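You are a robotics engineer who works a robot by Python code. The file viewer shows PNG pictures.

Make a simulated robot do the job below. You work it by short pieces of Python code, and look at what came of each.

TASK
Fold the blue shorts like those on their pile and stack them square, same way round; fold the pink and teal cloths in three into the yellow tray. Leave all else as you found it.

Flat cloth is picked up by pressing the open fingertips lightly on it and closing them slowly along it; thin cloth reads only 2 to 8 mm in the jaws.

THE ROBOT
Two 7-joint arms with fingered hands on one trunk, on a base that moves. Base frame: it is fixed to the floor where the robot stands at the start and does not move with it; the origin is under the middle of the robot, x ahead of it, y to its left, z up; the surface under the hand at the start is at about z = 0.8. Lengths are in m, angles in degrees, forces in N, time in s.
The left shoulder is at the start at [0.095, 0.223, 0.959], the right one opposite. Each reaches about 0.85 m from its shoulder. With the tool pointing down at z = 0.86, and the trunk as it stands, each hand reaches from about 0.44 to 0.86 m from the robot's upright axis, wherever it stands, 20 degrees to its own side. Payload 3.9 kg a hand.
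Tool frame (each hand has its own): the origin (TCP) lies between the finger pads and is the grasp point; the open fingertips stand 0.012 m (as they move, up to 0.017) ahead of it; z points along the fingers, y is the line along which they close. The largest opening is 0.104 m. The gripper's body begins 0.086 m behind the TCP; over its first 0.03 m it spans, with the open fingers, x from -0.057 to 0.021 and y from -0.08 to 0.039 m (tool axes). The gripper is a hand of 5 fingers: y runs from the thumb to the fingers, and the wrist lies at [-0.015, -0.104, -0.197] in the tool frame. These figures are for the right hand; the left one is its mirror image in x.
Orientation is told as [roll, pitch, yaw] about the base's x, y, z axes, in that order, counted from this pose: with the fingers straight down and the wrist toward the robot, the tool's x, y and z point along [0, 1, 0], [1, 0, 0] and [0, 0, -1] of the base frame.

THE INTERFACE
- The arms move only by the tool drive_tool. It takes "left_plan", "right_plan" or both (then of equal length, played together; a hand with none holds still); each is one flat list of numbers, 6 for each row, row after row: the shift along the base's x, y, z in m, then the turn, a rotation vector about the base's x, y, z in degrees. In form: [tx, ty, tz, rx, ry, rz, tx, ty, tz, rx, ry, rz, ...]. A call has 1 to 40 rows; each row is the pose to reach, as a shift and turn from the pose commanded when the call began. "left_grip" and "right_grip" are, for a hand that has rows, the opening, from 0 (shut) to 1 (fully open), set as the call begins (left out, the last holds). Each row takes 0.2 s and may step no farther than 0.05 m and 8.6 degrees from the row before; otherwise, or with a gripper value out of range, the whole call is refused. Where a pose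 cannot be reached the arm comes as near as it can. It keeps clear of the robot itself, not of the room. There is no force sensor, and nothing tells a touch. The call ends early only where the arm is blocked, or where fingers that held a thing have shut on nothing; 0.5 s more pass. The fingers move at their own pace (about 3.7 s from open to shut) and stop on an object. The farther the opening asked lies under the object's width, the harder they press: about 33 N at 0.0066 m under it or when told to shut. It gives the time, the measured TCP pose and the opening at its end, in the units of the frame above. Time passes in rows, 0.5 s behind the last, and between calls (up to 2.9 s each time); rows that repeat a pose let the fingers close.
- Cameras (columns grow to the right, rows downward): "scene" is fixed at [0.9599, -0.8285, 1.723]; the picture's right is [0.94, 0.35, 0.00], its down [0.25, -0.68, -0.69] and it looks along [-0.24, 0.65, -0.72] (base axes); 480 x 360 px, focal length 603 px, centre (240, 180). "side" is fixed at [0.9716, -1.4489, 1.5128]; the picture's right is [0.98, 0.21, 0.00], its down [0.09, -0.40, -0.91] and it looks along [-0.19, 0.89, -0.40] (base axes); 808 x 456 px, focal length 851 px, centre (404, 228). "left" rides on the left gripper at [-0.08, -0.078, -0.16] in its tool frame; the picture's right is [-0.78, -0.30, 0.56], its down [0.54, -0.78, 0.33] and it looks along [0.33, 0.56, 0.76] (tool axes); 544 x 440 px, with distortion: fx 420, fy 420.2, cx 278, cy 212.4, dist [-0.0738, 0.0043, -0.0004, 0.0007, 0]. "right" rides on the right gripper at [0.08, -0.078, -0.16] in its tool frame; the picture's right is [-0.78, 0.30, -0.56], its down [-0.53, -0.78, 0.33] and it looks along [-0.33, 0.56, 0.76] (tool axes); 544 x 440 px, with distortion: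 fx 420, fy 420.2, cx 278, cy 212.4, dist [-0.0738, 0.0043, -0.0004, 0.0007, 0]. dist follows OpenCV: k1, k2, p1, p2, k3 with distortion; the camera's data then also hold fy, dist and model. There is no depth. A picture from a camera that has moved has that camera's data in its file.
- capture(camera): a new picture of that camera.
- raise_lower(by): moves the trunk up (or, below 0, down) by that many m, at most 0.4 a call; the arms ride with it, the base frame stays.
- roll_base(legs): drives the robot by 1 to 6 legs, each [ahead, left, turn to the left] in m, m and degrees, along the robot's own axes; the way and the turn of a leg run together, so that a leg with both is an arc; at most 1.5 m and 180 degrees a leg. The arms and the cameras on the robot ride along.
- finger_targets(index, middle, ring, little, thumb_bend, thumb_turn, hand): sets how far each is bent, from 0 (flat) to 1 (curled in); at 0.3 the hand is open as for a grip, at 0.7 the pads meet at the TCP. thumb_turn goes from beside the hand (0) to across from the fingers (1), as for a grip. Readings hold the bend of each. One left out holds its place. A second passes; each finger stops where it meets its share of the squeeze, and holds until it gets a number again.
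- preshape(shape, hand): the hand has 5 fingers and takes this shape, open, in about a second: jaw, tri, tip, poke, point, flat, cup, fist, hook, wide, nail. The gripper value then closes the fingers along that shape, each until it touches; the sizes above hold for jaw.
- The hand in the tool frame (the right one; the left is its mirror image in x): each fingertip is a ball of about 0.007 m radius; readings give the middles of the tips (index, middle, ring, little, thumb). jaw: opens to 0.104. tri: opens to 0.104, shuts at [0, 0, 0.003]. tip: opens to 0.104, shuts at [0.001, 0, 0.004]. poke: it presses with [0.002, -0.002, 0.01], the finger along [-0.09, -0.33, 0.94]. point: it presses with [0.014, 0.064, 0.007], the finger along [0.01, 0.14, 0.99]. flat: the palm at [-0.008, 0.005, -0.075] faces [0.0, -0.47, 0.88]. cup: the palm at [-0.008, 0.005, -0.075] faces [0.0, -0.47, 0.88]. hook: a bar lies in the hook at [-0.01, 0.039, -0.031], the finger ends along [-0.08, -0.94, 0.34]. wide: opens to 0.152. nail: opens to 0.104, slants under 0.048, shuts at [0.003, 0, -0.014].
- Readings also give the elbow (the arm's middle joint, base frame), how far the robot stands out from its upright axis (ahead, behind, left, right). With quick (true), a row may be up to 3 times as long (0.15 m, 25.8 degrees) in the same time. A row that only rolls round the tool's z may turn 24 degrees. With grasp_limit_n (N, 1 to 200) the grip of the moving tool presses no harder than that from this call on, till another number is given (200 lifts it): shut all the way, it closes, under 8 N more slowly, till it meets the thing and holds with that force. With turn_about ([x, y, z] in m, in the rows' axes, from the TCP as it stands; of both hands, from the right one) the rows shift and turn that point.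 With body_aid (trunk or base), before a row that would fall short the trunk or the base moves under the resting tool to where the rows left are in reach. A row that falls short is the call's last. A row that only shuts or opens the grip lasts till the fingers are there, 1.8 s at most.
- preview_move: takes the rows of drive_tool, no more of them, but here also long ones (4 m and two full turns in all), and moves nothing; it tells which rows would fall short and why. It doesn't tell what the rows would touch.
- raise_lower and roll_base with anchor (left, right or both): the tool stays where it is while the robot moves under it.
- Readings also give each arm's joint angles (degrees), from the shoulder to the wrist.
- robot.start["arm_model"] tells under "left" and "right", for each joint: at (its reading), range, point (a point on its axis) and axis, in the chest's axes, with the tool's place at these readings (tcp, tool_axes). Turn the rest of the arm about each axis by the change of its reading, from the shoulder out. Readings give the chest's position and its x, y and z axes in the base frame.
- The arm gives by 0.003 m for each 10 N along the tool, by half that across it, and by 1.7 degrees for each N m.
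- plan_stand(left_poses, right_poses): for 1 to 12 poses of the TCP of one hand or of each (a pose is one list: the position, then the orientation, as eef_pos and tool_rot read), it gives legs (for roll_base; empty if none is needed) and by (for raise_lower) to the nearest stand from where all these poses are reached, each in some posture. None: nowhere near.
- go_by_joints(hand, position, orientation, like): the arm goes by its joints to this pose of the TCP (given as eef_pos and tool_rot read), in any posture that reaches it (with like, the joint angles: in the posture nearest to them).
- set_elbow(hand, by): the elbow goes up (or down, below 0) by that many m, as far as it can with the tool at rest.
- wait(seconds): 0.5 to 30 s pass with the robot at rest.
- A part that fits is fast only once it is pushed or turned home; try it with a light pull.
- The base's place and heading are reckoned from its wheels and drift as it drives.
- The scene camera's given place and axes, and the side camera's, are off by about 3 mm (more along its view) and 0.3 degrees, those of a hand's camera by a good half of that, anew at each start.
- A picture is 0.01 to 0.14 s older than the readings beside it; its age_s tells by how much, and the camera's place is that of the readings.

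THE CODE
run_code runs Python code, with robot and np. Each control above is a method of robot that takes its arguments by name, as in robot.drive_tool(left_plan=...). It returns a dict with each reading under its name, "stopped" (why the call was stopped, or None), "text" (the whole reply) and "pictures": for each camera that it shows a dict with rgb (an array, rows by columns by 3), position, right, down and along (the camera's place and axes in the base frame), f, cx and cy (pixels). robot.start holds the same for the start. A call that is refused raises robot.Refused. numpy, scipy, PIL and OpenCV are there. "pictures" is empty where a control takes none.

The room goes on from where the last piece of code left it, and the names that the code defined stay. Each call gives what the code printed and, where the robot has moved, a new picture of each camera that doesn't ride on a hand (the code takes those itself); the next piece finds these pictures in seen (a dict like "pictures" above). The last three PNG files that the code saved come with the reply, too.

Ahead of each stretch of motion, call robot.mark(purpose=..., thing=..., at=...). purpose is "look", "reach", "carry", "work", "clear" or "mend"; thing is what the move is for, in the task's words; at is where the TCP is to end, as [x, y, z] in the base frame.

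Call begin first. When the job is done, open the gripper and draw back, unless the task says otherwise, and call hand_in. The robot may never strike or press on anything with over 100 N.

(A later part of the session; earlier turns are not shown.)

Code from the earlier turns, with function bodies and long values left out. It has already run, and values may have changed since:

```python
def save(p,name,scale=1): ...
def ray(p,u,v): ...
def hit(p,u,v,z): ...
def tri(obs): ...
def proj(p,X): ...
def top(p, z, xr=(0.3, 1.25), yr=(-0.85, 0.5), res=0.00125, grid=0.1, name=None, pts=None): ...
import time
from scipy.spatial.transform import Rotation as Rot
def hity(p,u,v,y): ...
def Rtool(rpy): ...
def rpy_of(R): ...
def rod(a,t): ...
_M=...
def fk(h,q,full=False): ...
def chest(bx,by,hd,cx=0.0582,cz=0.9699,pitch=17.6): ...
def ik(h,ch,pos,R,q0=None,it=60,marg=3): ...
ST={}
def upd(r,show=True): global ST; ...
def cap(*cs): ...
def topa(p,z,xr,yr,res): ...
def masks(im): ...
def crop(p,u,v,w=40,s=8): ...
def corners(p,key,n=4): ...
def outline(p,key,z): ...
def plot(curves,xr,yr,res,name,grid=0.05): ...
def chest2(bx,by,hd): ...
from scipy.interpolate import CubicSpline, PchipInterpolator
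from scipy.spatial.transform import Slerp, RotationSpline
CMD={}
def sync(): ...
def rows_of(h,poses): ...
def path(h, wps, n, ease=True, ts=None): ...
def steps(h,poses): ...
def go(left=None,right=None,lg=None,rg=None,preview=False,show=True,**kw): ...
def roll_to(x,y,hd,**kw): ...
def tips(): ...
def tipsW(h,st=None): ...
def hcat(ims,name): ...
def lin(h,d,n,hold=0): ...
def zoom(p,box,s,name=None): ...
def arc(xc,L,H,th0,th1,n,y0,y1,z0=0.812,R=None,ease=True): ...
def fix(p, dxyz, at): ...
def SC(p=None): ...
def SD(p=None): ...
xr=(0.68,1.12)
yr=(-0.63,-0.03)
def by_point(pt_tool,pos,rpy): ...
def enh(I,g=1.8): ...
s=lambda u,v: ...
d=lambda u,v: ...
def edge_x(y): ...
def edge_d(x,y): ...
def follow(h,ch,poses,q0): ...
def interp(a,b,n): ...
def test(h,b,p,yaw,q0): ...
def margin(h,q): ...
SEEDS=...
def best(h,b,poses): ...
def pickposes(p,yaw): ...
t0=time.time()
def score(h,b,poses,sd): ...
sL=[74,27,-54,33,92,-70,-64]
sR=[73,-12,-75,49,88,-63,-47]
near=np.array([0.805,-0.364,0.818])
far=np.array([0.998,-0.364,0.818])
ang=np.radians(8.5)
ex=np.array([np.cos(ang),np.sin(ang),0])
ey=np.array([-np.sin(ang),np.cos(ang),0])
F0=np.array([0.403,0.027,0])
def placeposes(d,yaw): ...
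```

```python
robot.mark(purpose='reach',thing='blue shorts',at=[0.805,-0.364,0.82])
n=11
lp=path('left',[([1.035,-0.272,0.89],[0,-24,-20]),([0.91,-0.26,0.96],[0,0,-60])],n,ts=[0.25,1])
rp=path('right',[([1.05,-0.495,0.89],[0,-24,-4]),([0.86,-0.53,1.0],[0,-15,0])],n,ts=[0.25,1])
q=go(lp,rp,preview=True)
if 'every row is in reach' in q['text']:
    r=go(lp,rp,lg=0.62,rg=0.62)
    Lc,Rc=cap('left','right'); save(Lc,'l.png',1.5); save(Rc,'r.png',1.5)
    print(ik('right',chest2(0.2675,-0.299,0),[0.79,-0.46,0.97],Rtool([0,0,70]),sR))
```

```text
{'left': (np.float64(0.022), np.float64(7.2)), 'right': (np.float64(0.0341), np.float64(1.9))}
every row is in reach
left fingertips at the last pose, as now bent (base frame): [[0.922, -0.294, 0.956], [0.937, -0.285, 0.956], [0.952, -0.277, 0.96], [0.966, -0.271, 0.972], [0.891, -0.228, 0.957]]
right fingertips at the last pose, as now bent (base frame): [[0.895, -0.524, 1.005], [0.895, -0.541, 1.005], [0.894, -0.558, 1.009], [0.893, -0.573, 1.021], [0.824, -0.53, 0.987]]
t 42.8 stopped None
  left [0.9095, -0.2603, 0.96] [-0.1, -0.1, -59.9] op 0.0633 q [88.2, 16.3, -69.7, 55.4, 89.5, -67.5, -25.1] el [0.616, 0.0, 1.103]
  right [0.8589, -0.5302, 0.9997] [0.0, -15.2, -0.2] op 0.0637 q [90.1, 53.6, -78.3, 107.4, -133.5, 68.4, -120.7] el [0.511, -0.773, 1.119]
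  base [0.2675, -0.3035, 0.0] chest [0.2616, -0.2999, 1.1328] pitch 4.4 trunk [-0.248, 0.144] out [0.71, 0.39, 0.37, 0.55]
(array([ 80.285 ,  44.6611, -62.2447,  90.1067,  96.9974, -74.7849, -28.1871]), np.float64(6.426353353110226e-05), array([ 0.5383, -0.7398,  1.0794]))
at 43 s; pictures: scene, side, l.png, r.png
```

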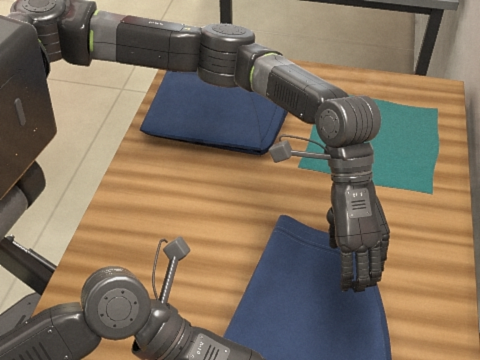

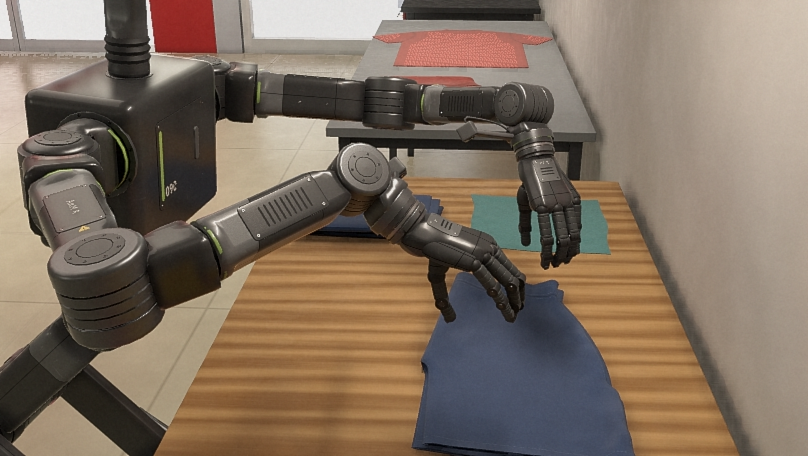

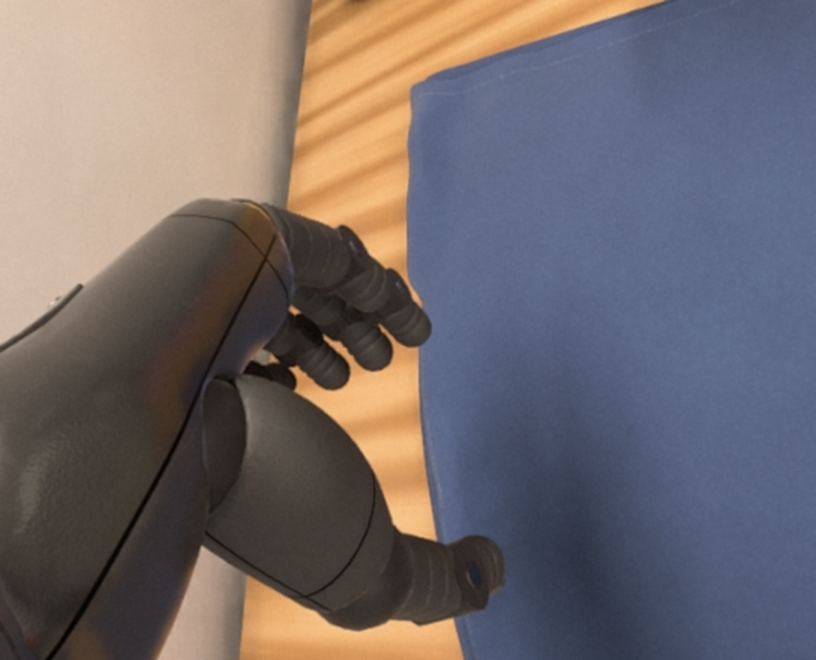

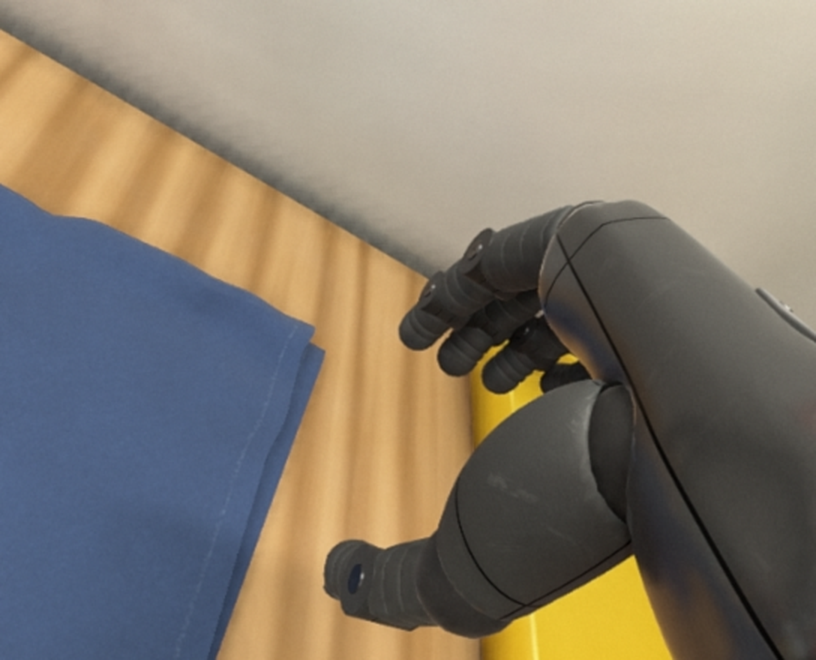

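```python
def chest_now():
    return np.array(ST['chest position']),np.array(ST['chest axes']).T
ch=chest_now(); q0=np.array(ST['right_joint angles']); q1=np.array([80.3,44.7,-62.2,90.1,97,-74.8,-28.2])
for s_ in np.linspace(0,1,9):
    p,R=fk('right',q0+(q1-q0)*s_); print((ch[1]@p+ch[0]).round(3),(ch[1]@R)[:,2].round(2))
try:
    r=upd(robot.go_by_joints(hand='right',position=[0.79,-0.46,0.97],orientation=[0,0,70],like=[float(x) for x in q1])); sync()
except robot.Refused as e: print('refused',e)
```

```text
[ 0.857 -0.53   1.002] [ 0.27 -0.   -0.96]
[ 0.818 -0.413  1.021] [ 0.01  0.62 -0.78]
[ 0.799 -0.345  1.111] [-0.13  0.97 -0.19]
[ 0.828 -0.353  1.213] [0.04 0.88 0.48]
[ 0.894 -0.417  1.258] [0.46 0.43 0.78]
[ 0.956 -0.49   1.214] [ 0.85 -0.07  0.52]
[ 0.967 -0.523  1.108] [ 0.94 -0.32 -0.14]
[ 0.906 -0.503  1.006] [ 0.61 -0.23 -0.76]
[ 0.792 -0.459  0.97 ] [ 0.  0. -1.]
t 49.1 stopped None
  left [0.9092, -0.2603, 0.96] [-0.1, -0.2, -59.9] op 0.0633 q [88.1, 16.3, -69.7, 55.6, 89.5, -67.5, -25.0] el [0.616, 0.0, 1.103]
  right [0.7903, -0.4604, 0.9703] [0.2, 0.0, 69.8] op 0.0637 q [79.1, 45.0, -60.4, 91.2, 96.1, -75.7, -27.3] el [0.539, -0.74, 1.076]
  base [0.2675, -0.3035, 0.0] chest [0.2617, -0.2997, 1.133] pitch 4.4 trunk [-0.248, 0.144] out [0.71, 0.39, 0.37, 0.52]
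at 49 s; pictures: scene, side
```

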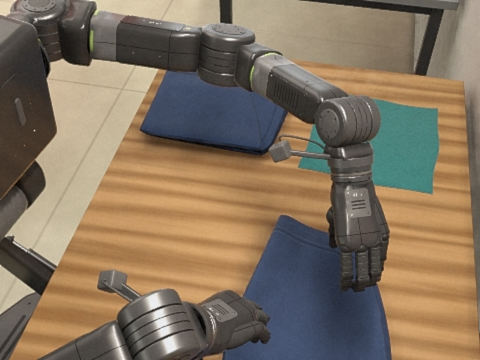

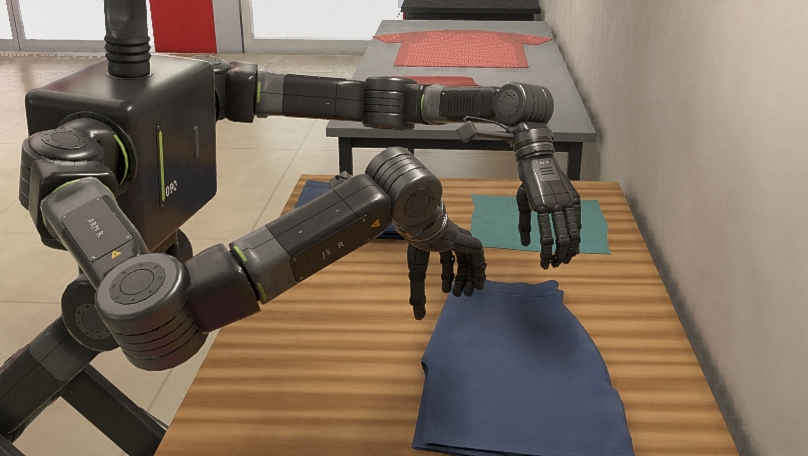

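```python
def base_now():
    c=np.array(ST['chest position']); ax=np.array(ST['chest axes'][0]); hd=np.degrees(np.arctan2(ax[1],ax[0]))
    return np.array(ST['robot x, y, heading'][:2]),hd
def leg(frm,to):
    t=np.radians(to[2]-frm[2]); d=(rod([0,0,1],-np.radians(frm[2]))@np.array([to[0]-frm[0],to[1]-frm[1],0]))[:2]
    if abs(t)>1e-4:
        V=np.array([[np.sin(t),-(1-np.cos(t))],[1-np.cos(t),np.sin(t)]])/t; d=np.linalg.solve(V,d)
    return [float(d[0]),float(d[1]),float(to[2]-frm[2])]
def roll(*tos,**kw):
    xy,hd=base_now(); frm=(xy[0],xy[1],hd); legs=[]
    for to in tos: legs.append(leg(frm,to)); frm=to
    r=robot.roll_base(legs=legs,**kw); upd(r); sync(); print('  heading by chest %.2f'%base_now()[1]); return r
r=roll((0.288,-0.385,-19),anchor='both')
Ld,Rd=cap('left','right'); Sd=SC(); Dd=SD()
a=top(Ld,0.810,xr=xr,yr=yr,res=0.0009,grid=0.05); b=top(Rd,0.810,xr=xr,yr=yr,res=0.0009,grid=0.05)
hcat([a,b],'a.png')
a=top(Sd,0.810,xr=xr,yr=yr,res=0.0009,grid=0.05); b=top(Dd,0.810,xr=xr,yr=yr,res=0.0009,grid=0.05)
hcat([enh(a),enh(b)],'c.png')
```

```text
t 52.4 stopped None
  left [0.9069, -0.2462, 0.9598] [-0.2, -0.3, -59.3] op 0.0633 q [79.6, 61.7, -64.4, 88.9, 93.4, -66.6, -17.3] el [0.634, 0.038, 1.0961]
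  right [0.7916, -0.4479, 0.9703] [-0.1, 0.2, 70.9] op 0.0637 q [84.3, 9.7, -66.9, 75.0, 91.3, -74.7, -27.8] el [0.543, -0.735, 1.083]
  base [0.2903, -0.3791, -18.3] chest [0.2824, -0.3731, 1.1336] pitch 4.4 trunk [-0.249, 0.143] out [0.62, 0.39, 0.58, 0.33]
  heading by chest -18.17
at 52 s; pictures: scene, side, a.png, c.png
```

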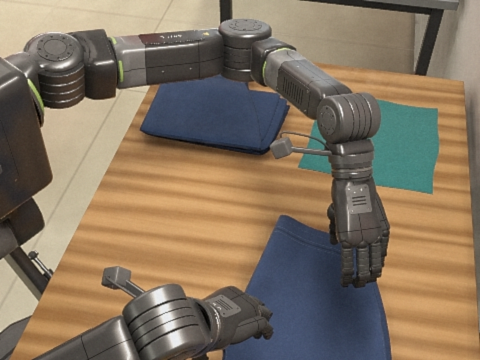

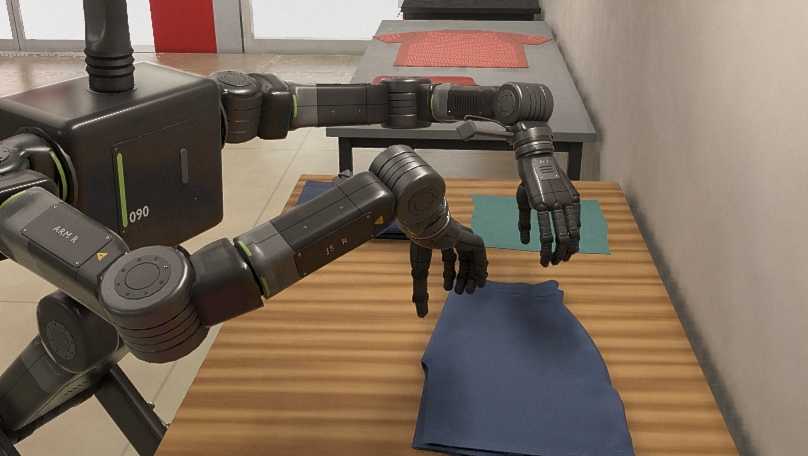

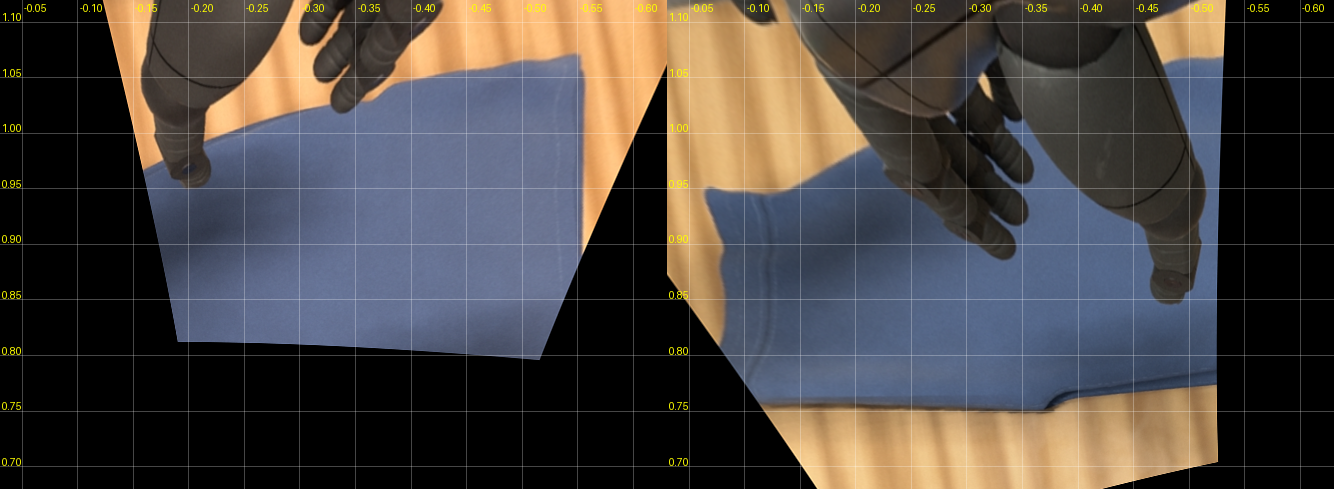

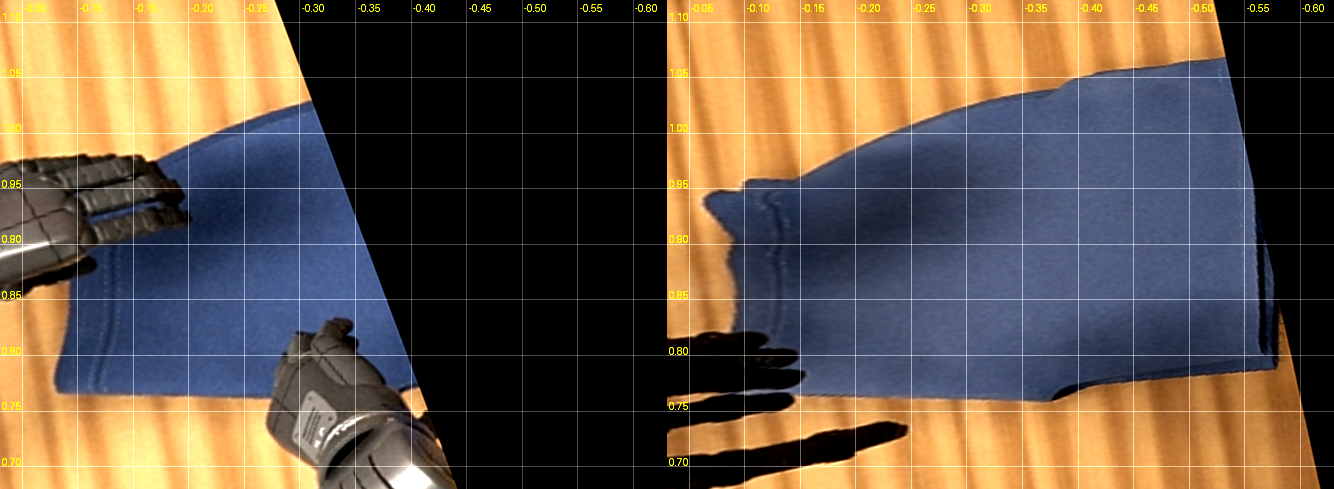

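```python
n=11
lp=path('left',[([0.99,-0.347,0.87],[0,0,-76]),([0.997,-0.356,0.835],[0,0,-78]),([0.997,-0.356,0.8125],[0,0,-78])],n,ts=[0.55,0.78,1])
rp=path('right',[([0.797,-0.362,0.87],[0,0,77]),([0.798,-0.354,0.835],[0,0,78]),([0.798,-0.354,0.8125],[0,0,78])],n,ts=[0.55,0.78,1])
q=go(lp,rp,preview=True)
if 'every row is in reach' in q['text']:
    r=go(lp,rp); tips()
    Le,Re=cap('left','right'); save(Le,'l.png',1.5); save(Re,'r.png',1.5)
```

```text
{'left': (np.float64(0.0316), np.float64(3.4)), 'right': (np.float64(0.0256), np.float64(1.3))}
every row is in reach
left fingertips at the last pose, as now bent (base frame): [[1.0, -0.398, 0.808], [1.016, -0.394, 0.808], [1.033, -0.391, 0.812], [1.047, -0.389, 0.824], [0.989, -0.319, 0.809]]
right fingertips at the last pose, as now bent (base frame): [[0.8, -0.316, 0.808], [0.816, -0.32, 0.808], [0.833, -0.323, 0.812], [0.848, -0.324, 0.824], [0.789, -0.395, 0.809]]
t 55.1 stopped None
  left [0.9974, -0.3567, 0.8147] [0.0, -0.2, -77.9] op 0.063 q [76.0, 24.3, -63.0, 31.5, 98.1, -66.2, -63.9] el [0.703, -0.154, 1.045]
  right [0.7985, -0.354, 0.8154] [-0.4, -0.2, 77.8] op 0.0637 q [77.2, -3.9, -84.7, 58.4, 95.7, -56.4, -42.0] el [0.557, -0.656, 1.038]
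  base [0.2903, -0.379, -18.3] chest [0.2818, -0.3736, 1.1344] pitch 4.3 trunk [-0.249, 0.143] out [0.73, 0.39, 0.41, 0.28]
left [[-0.0061, 0.0391, 0.0034], [0.0113, 0.0393, 0.0038], [0.0276, 0.0393, 0.0001], [-0.0005, -0.0406, 0.0034]] [0.45, 0.45, 0.45, 0.46, 0.46, 1.0]
right [[0.0059, 0.0394, 0.0048], [-0.0114, 0.0392, 0.004], [-0.0282, 0.0406, 0.0], [0.0006, -0.0399, 0.003]] [0.45, 0.46, 0.45, 0.45, 0.46, 1.0]
at 55 s; pictures: scene, side, l.png, r.png
```

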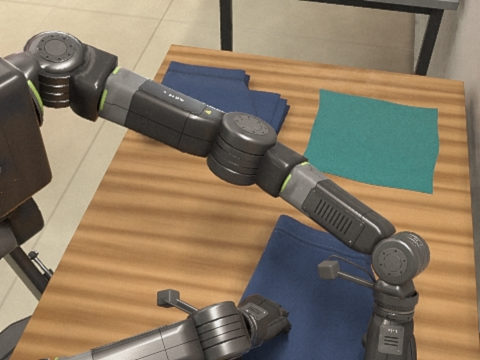

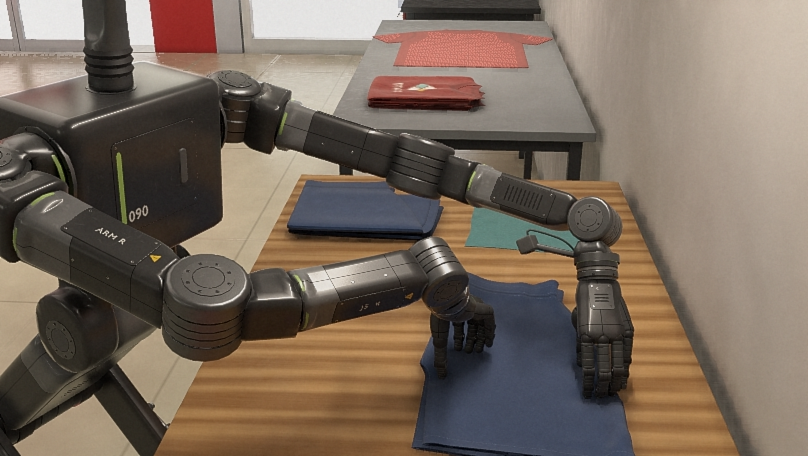

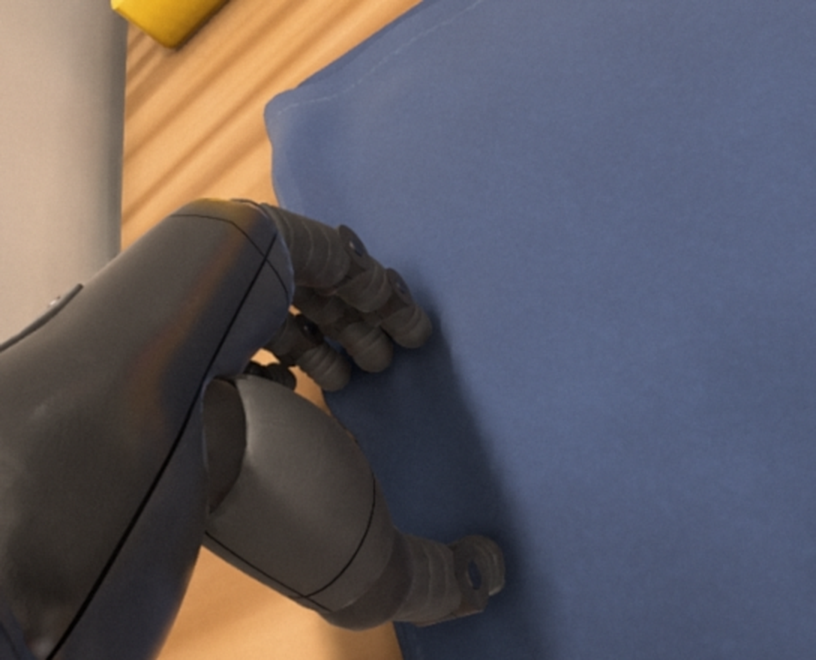

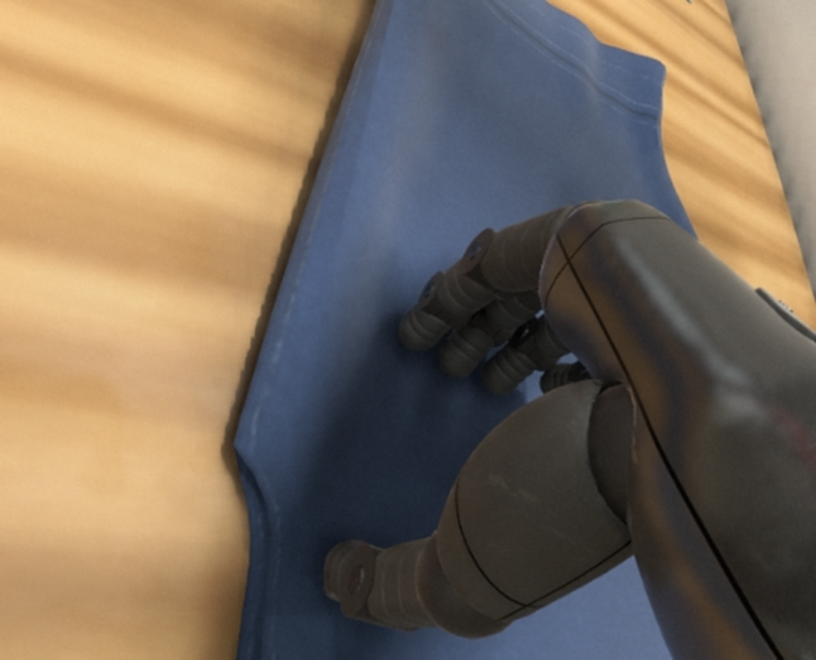

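```python
r=go(lin('left',[0,0,-0.0015],1,12),lin('right',[0,0,-0.0015],1,12),lg=0,rg=0); tips()
Lf,Rf=cap('left','right'); save(Lf,'l.png',1.5); save(Rf,'r.png',1.5)
enh(zoom(cap('side'),(400,250,700,456),4)).save('b.png')
```

```text
t 58.3 stopped None
  left [0.9973, -0.3585, 0.8154] [-0.1, -0.2, -77.9] op 0.0073 q [76.3, 23.7, -62.9, 30.4, 98.1, -66.4, -64.3] el [0.703, -0.157, 1.046]
  right [0.799, -0.3517, 0.8164] [-0.3, -0.4, 78.0] op 0.008 q [77.1, -4.5, -84.4, 57.5, 96.0, -56.6, -42.5] el [0.558, -0.653, 1.038]
  base [0.2903, -0.379, -18.3] chest [0.2809, -0.3736, 1.1343] pitch 4.3 trunk [-0.249, 0.143] out [0.74, 0.39, 0.41, 0.28]
left [[-0.0054, 0.0022, 0.004], [0.0106, 0.002, 0.0038], [0.0271, -0.0002, 0.0001], [-0.0018, -0.023, 0.0029]] [0.7, 0.71, 0.72, 0.44, 0.59, 1.0]
right [[0.0063, 0.0098, 0.004], [-0.011, 0.006, 0.0054], [-0.0287, 0.0, 0.0014], [-0.0005, -0.0218, 0.0037]] [0.67, 0.69, 0.71, 0.72, 0.62, 1.0]
at 59 s; pictures: scene, side, l.png, r.png, b.png
```

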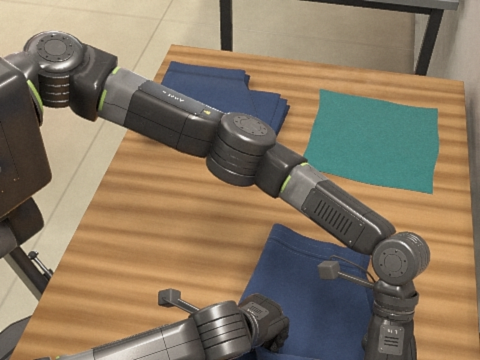

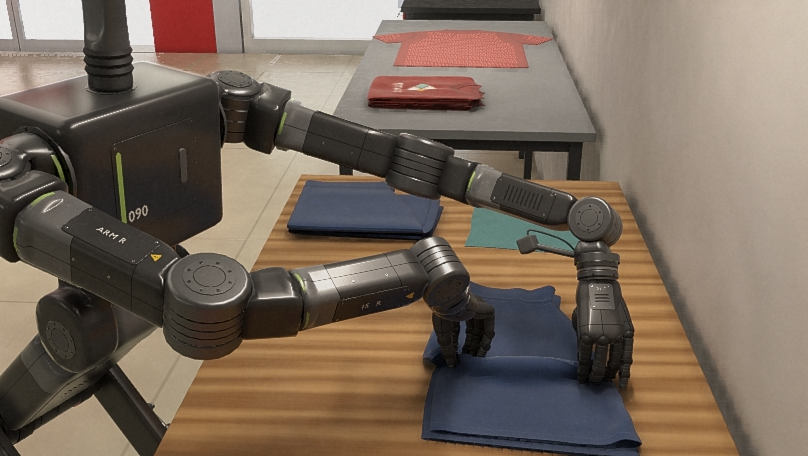

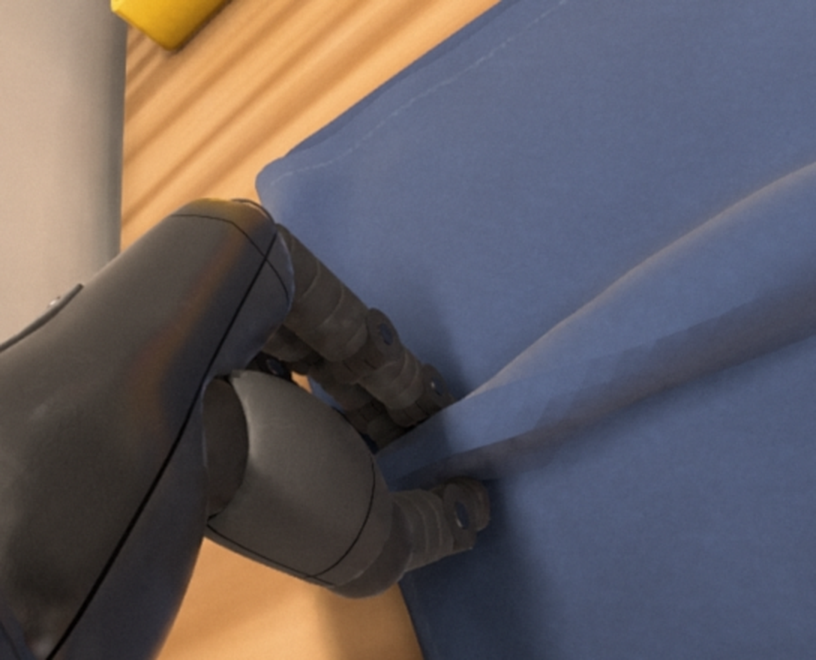

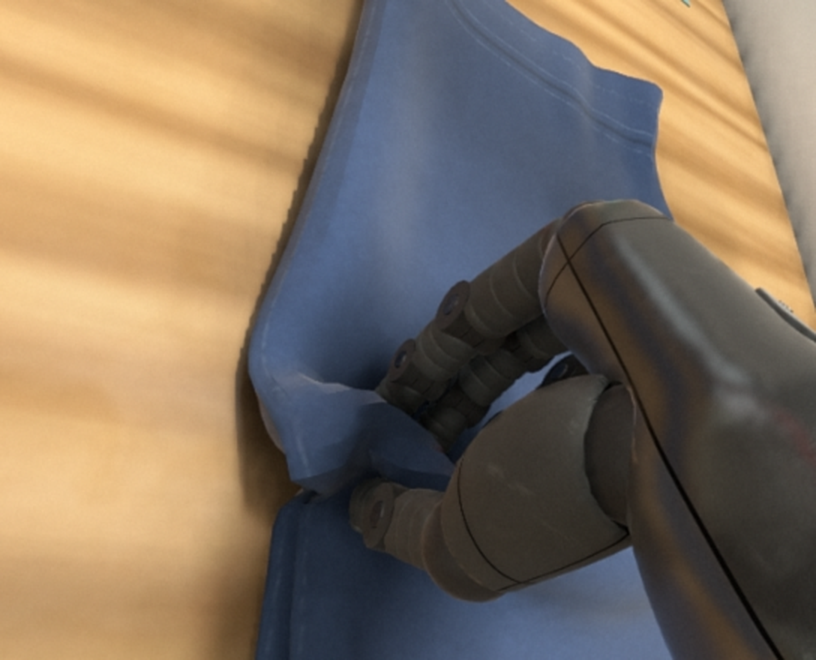

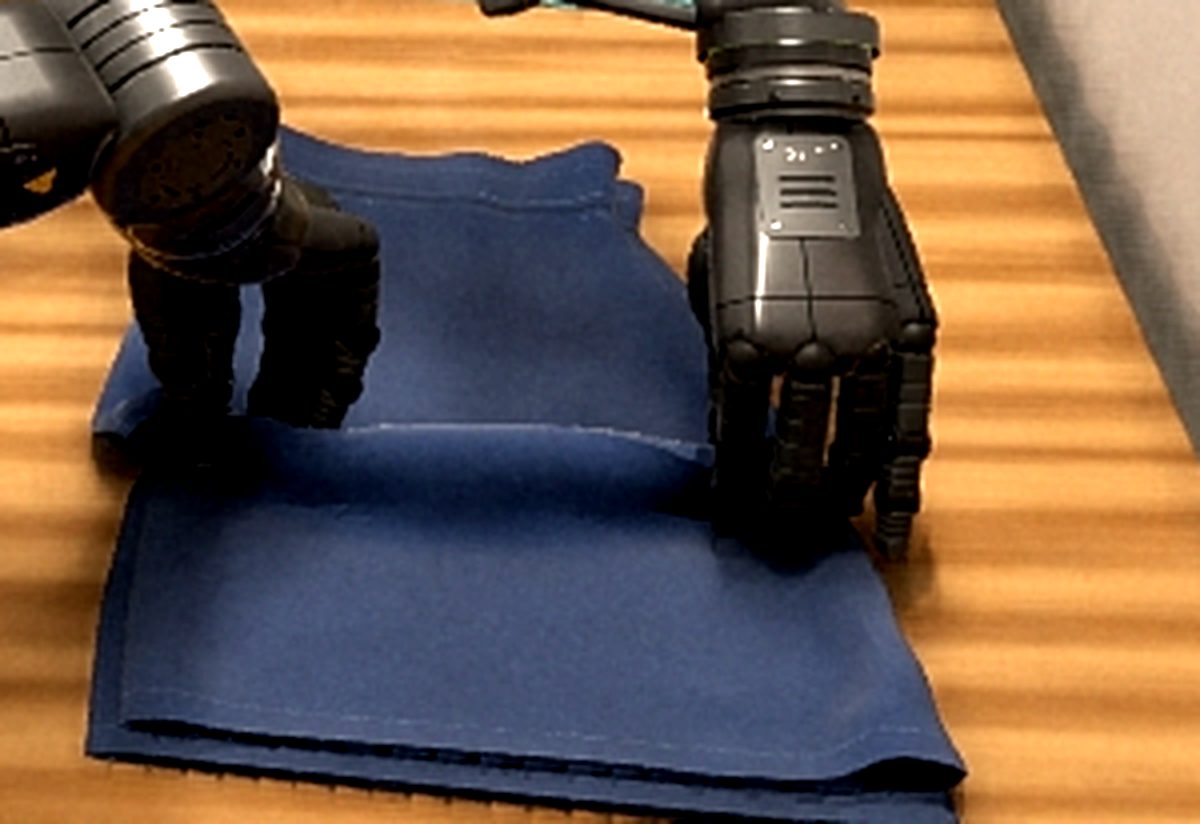

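```python
robot.mark(purpose='carry',thing='blue shorts',at=[0.44,0.07,0.855])
n=8
def shift(h,d,n,**k):
    p,R=CMD[h]; return path(h,[(p+np.array(d),R)],n,**k)
r=go(shift('left',[-0.003,0,0.13],n),shift('right',[0,0,0.13],n)); tips()
Lg,Rg=cap('left','right'); save(Lg,'l.png',1.5); save(Rg,'r.png',1.5)
enh(zoom(cap('side'),(400,200,700,456),4)).save('b.png')
```

```text
t 61.8 stopped None
  left [0.994, -0.3581, 0.9411] [-0.1, 0.0, -77.9] op 0.0 q [86.6, 29.5, -65.1, 42.7, 98.0, -74.9, -51.2] el [0.71, -0.128, 1.101]
  right [0.7974, -0.3557, 0.9408] [0.0, 0.0, 77.9] op 0.0 q [92.1, -2.0, -84.7, 64.0, 105.7, -62.2, -34.7] el [0.568, -0.671, 1.121]
  base [0.2903, -0.379, -18.3] chest [0.2835, -0.3737, 1.1339] pitch 4.4 trunk [-0.249, 0.143] out [0.73, 0.39, 0.44, 0.28]
left [[-0.0069, 0.0017, 0.0043], [0.0118, 0.0007, 0.0048], [0.0274, -0.0002, 0.0019], [-0.0019, -0.0158, 0.0035]] [0.7, 0.71, 0.71, 0.49, 0.63, 1.0]
right [[0.0058, 0.0031, 0.0039], [-0.0099, 0.0064, 0.0059], [-0.028, 0.0007, 0.0013], [-0.0012, -0.0129, 0.003]] [0.7, 0.69, 0.71, 0.72, 0.66, 1.0]
at 62 s; pictures: scene, side, l.png, r.png, b.png
```

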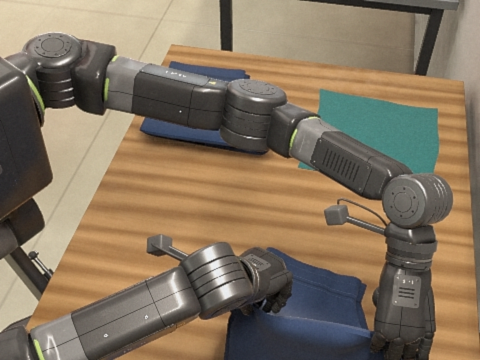

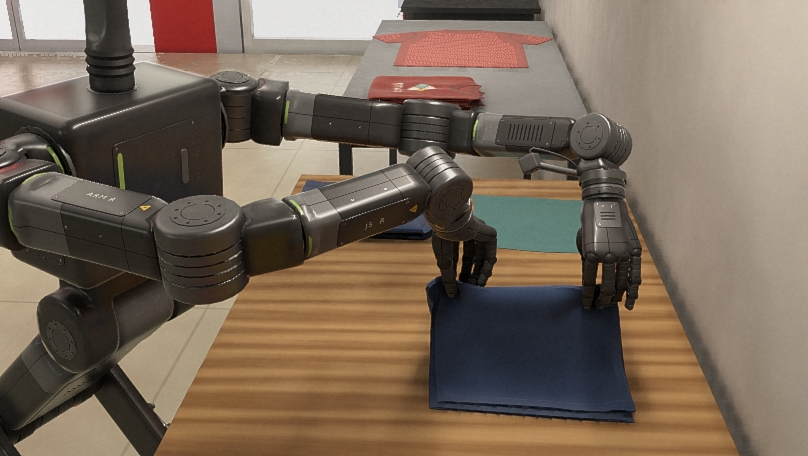

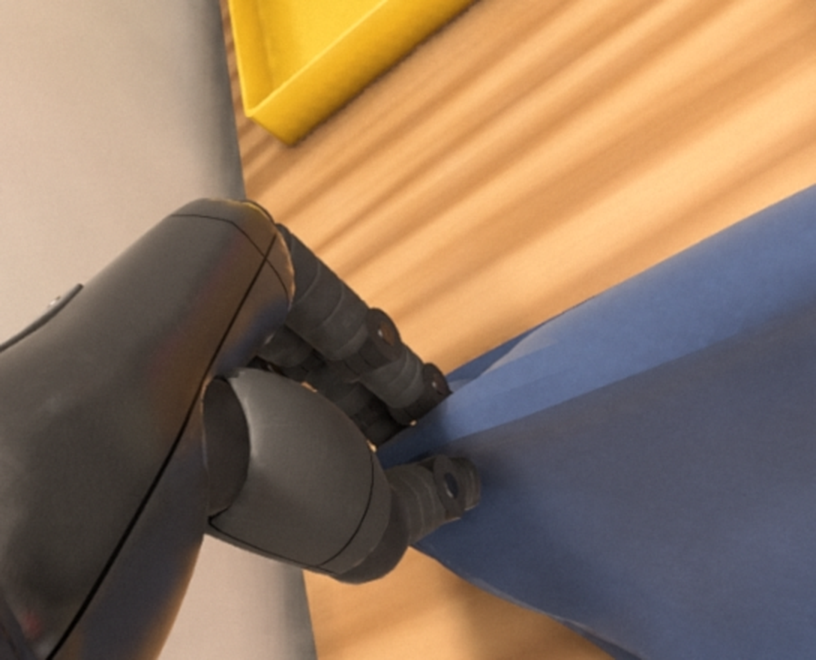

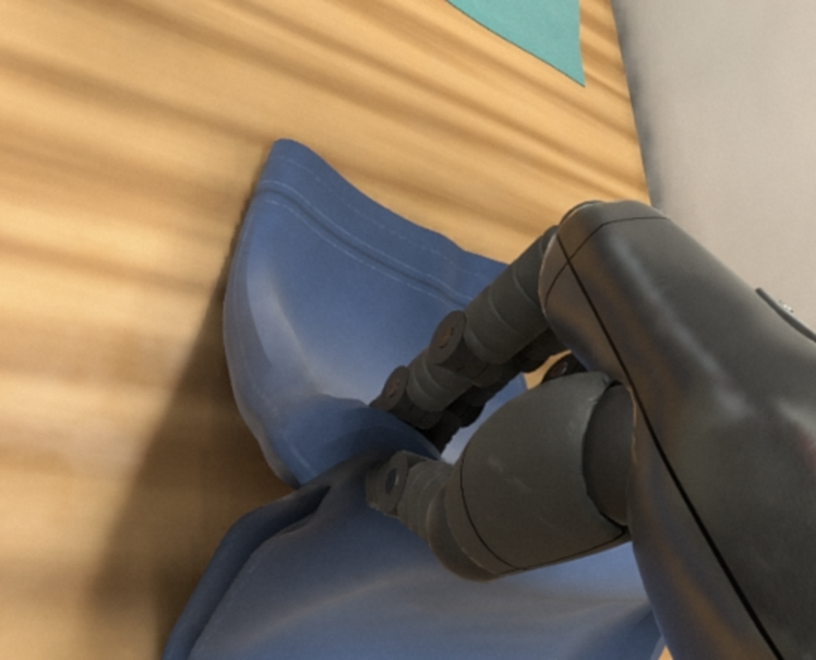

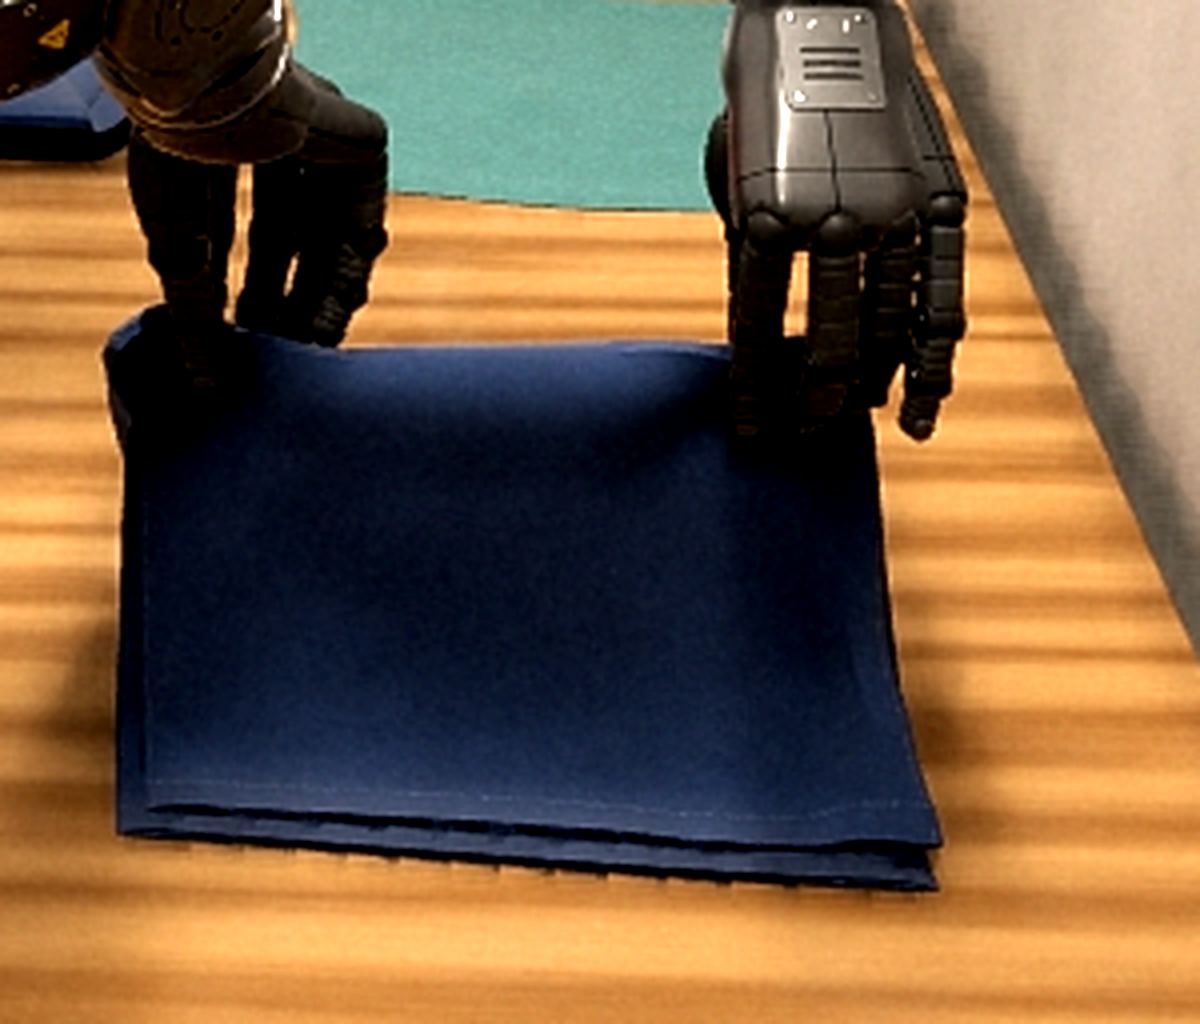

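```python
def rigid(h,c,dpos,Rm):
    p,R=CMD[h]; return (c+np.array(dpos)+Rm@(p-c),Rm@R)
c=CMD['right'][0].copy()
def both(wps,n,ts=None,**k):
    # wps: list of (shift of c, rotation matrix); the pair of hands moves as one body
    Ps=np.array([np.zeros(3)]+[np.array(w[0],float) for w in wps]); RR=Rot.from_matrix(np.array([np.eye(3)]+[w[1] for w in wps]))
    t=np.r_[0,ts]; s=np.arange(1,n+1)/n; s=np.clip(0.45*s+0.55*(s*s*(3-2*s)),0,1)
    P_=PchipInterpolator(t,Ps)(s); R_=Slerp(t,RR)(s).as_matrix()
    return [rigid('left',c,p,R) for p,R in zip(P_,R_)],[rigid('right',c,p,R) for p,R in zip(P_,R_)]
Rz=lambda a: rod([0,0,1],np.radians(a))
lp,rp=both([([-0.005,0,0.10],Rz(0)),([-0.09,0.02,0.165],Rz(-14))],12,ts=[0.45,1])
q=go(lp,rp,preview=True)
if 'every row is in reach' in q['text']:
    r=go(lp,rp); tips()
    Lh,Rh=cap('left','right'); save(Rh,'r.png',1.5)
    enh(zoom(cap('side'),(330,100,680,420),3)).save('b.png')
```

```text
{'left': (np.float64(0.0216), np.float64(2.7)), 'right': (np.float64(0.0209), np.float64(2.7))}
every row is in reach
left fingertips at the last pose, as now bent (base frame): [[0.891, -0.387, 1.102], [0.91, -0.387, 1.101], [0.925, -0.386, 1.105], [0.94, -0.423, 1.118], [0.897, -0.369, 1.103]]
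right fingertips at the last pose, as now bent (base frame): [[0.703, -0.331, 1.102], [0.719, -0.335, 1.1], [0.733, -0.347, 1.105], [0.746, -0.353, 1.118], [0.704, -0.348, 1.103]]
t 64.7 stopped None
  left [0.8973, -0.3851, 1.1055] [0.1, 0.0, -92.0] op 0.0 q [99.1, 32.8, -62.2, 61.0, 104.3, -91.2, -40.7] el [0.707, -0.109, 1.165]
  right [0.7068, -0.3359, 1.1056] [0.0, 0.0, 64.0] op 0.0 q [117.7, 5.3, -86.6, 87.0, 112.0, -59.4, 1.7] el [0.531, -0.702, 1.263]
  base [0.2903, -0.379, -18.3] chest [0.2827, -0.3737, 1.1336] pitch 4.4 trunk [-0.249, 0.143] out [0.65, 0.39, 0.46, 0.29]
left [[-0.0062, 0.0027, 0.0039], [0.0118, 0.0007, 0.0048], [0.0274, -0.0002, 0.0019], [-0.0019, -0.0158, 0.0035]] [0.7, 0.71, 0.72, 0.49, 0.63, 1.0]
right [[0.0058, 0.0031, 0.0039], [-0.0099, 0.0064, 0.0059], [-0.028, 0.0007, 0.0013], [-0.0038, -0.0132, 0.0022]] [0.7, 0.69, 0.71, 0.72, 0.66, 1.0]
at 65 s; pictures: scene, side, r.png, b.png
```

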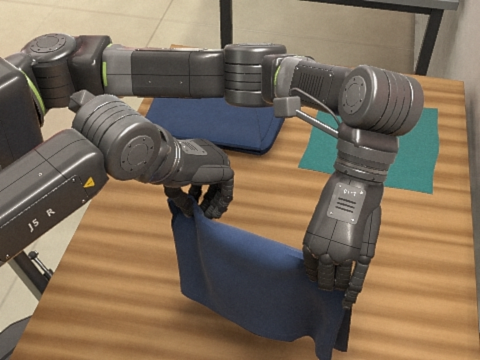

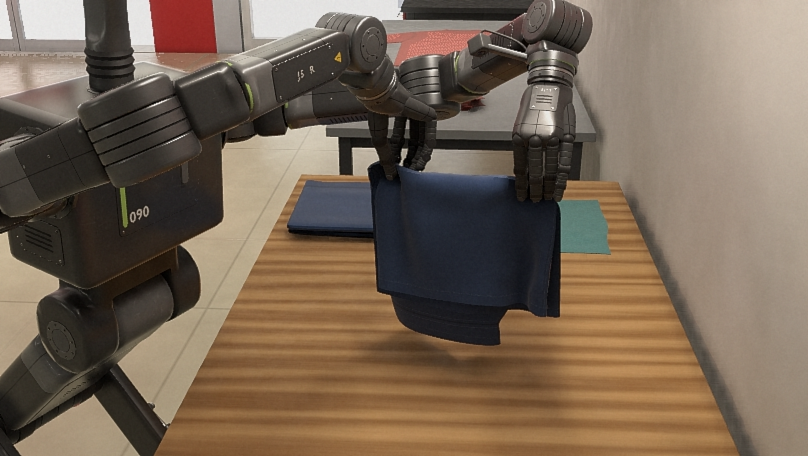

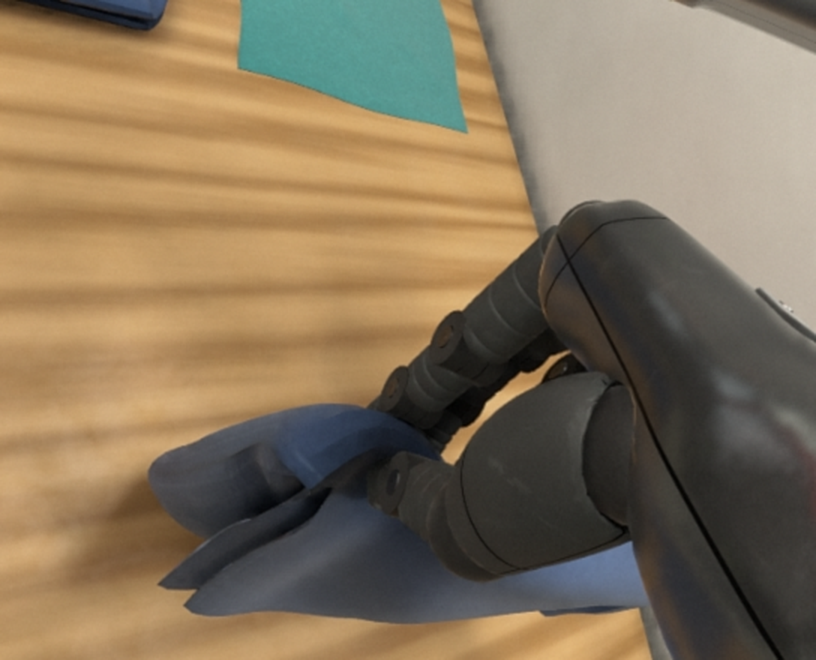

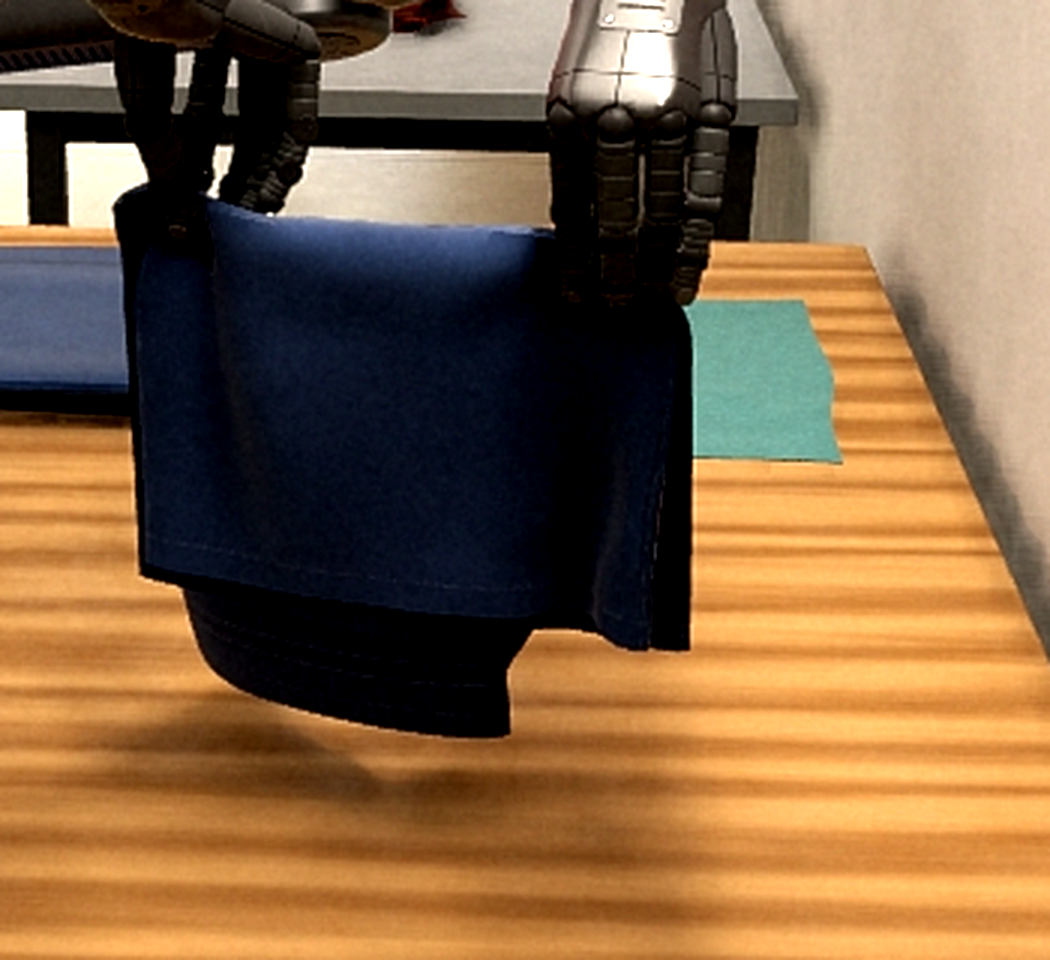

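```python
Dh=SD(); print(hity(Dh,499,345,-0.38),hity(Dh,378,293,-0.375),hity(Dh,559,317,-0.41))
r=roll((0.075,0.085,6))
Li,Ri=cap('left','right'); save(Ri,'r.png',1.5); save(Li,'l.png',1.5)
```

```text
[ 0.8759 -0.38    0.857 ] [ 0.694  -0.375   0.9193] [ 0.9585 -0.41    0.9306]
t 71.7 stopped None
  left [0.6335, 0.3076, 1.1054] [0.0, 0.0, -68.3] op 0.0 q [99.1, 32.7, -62.2, 60.8, 104.3, -91.3, -40.7] el [0.348, 0.484, 1.165]
  right [0.4395, 0.2764, 1.1053] [0.0, 0.0, 87.8] op 0.0 q [117.7, 5.3, -86.6, 87.0, 111.9, -59.4, 1.7] el [0.425, -0.13, 1.263]
  base [0.0706, 0.0702, 5.3] chest [0.0663, 0.0709, 1.1336] pitch 4.4 trunk [-0.249, 0.143] out [0.65, 0.39, 0.46, 0.29]
  heading by chest 5.59
at 72 s; pictures: scene, side, r.png, l.png
```

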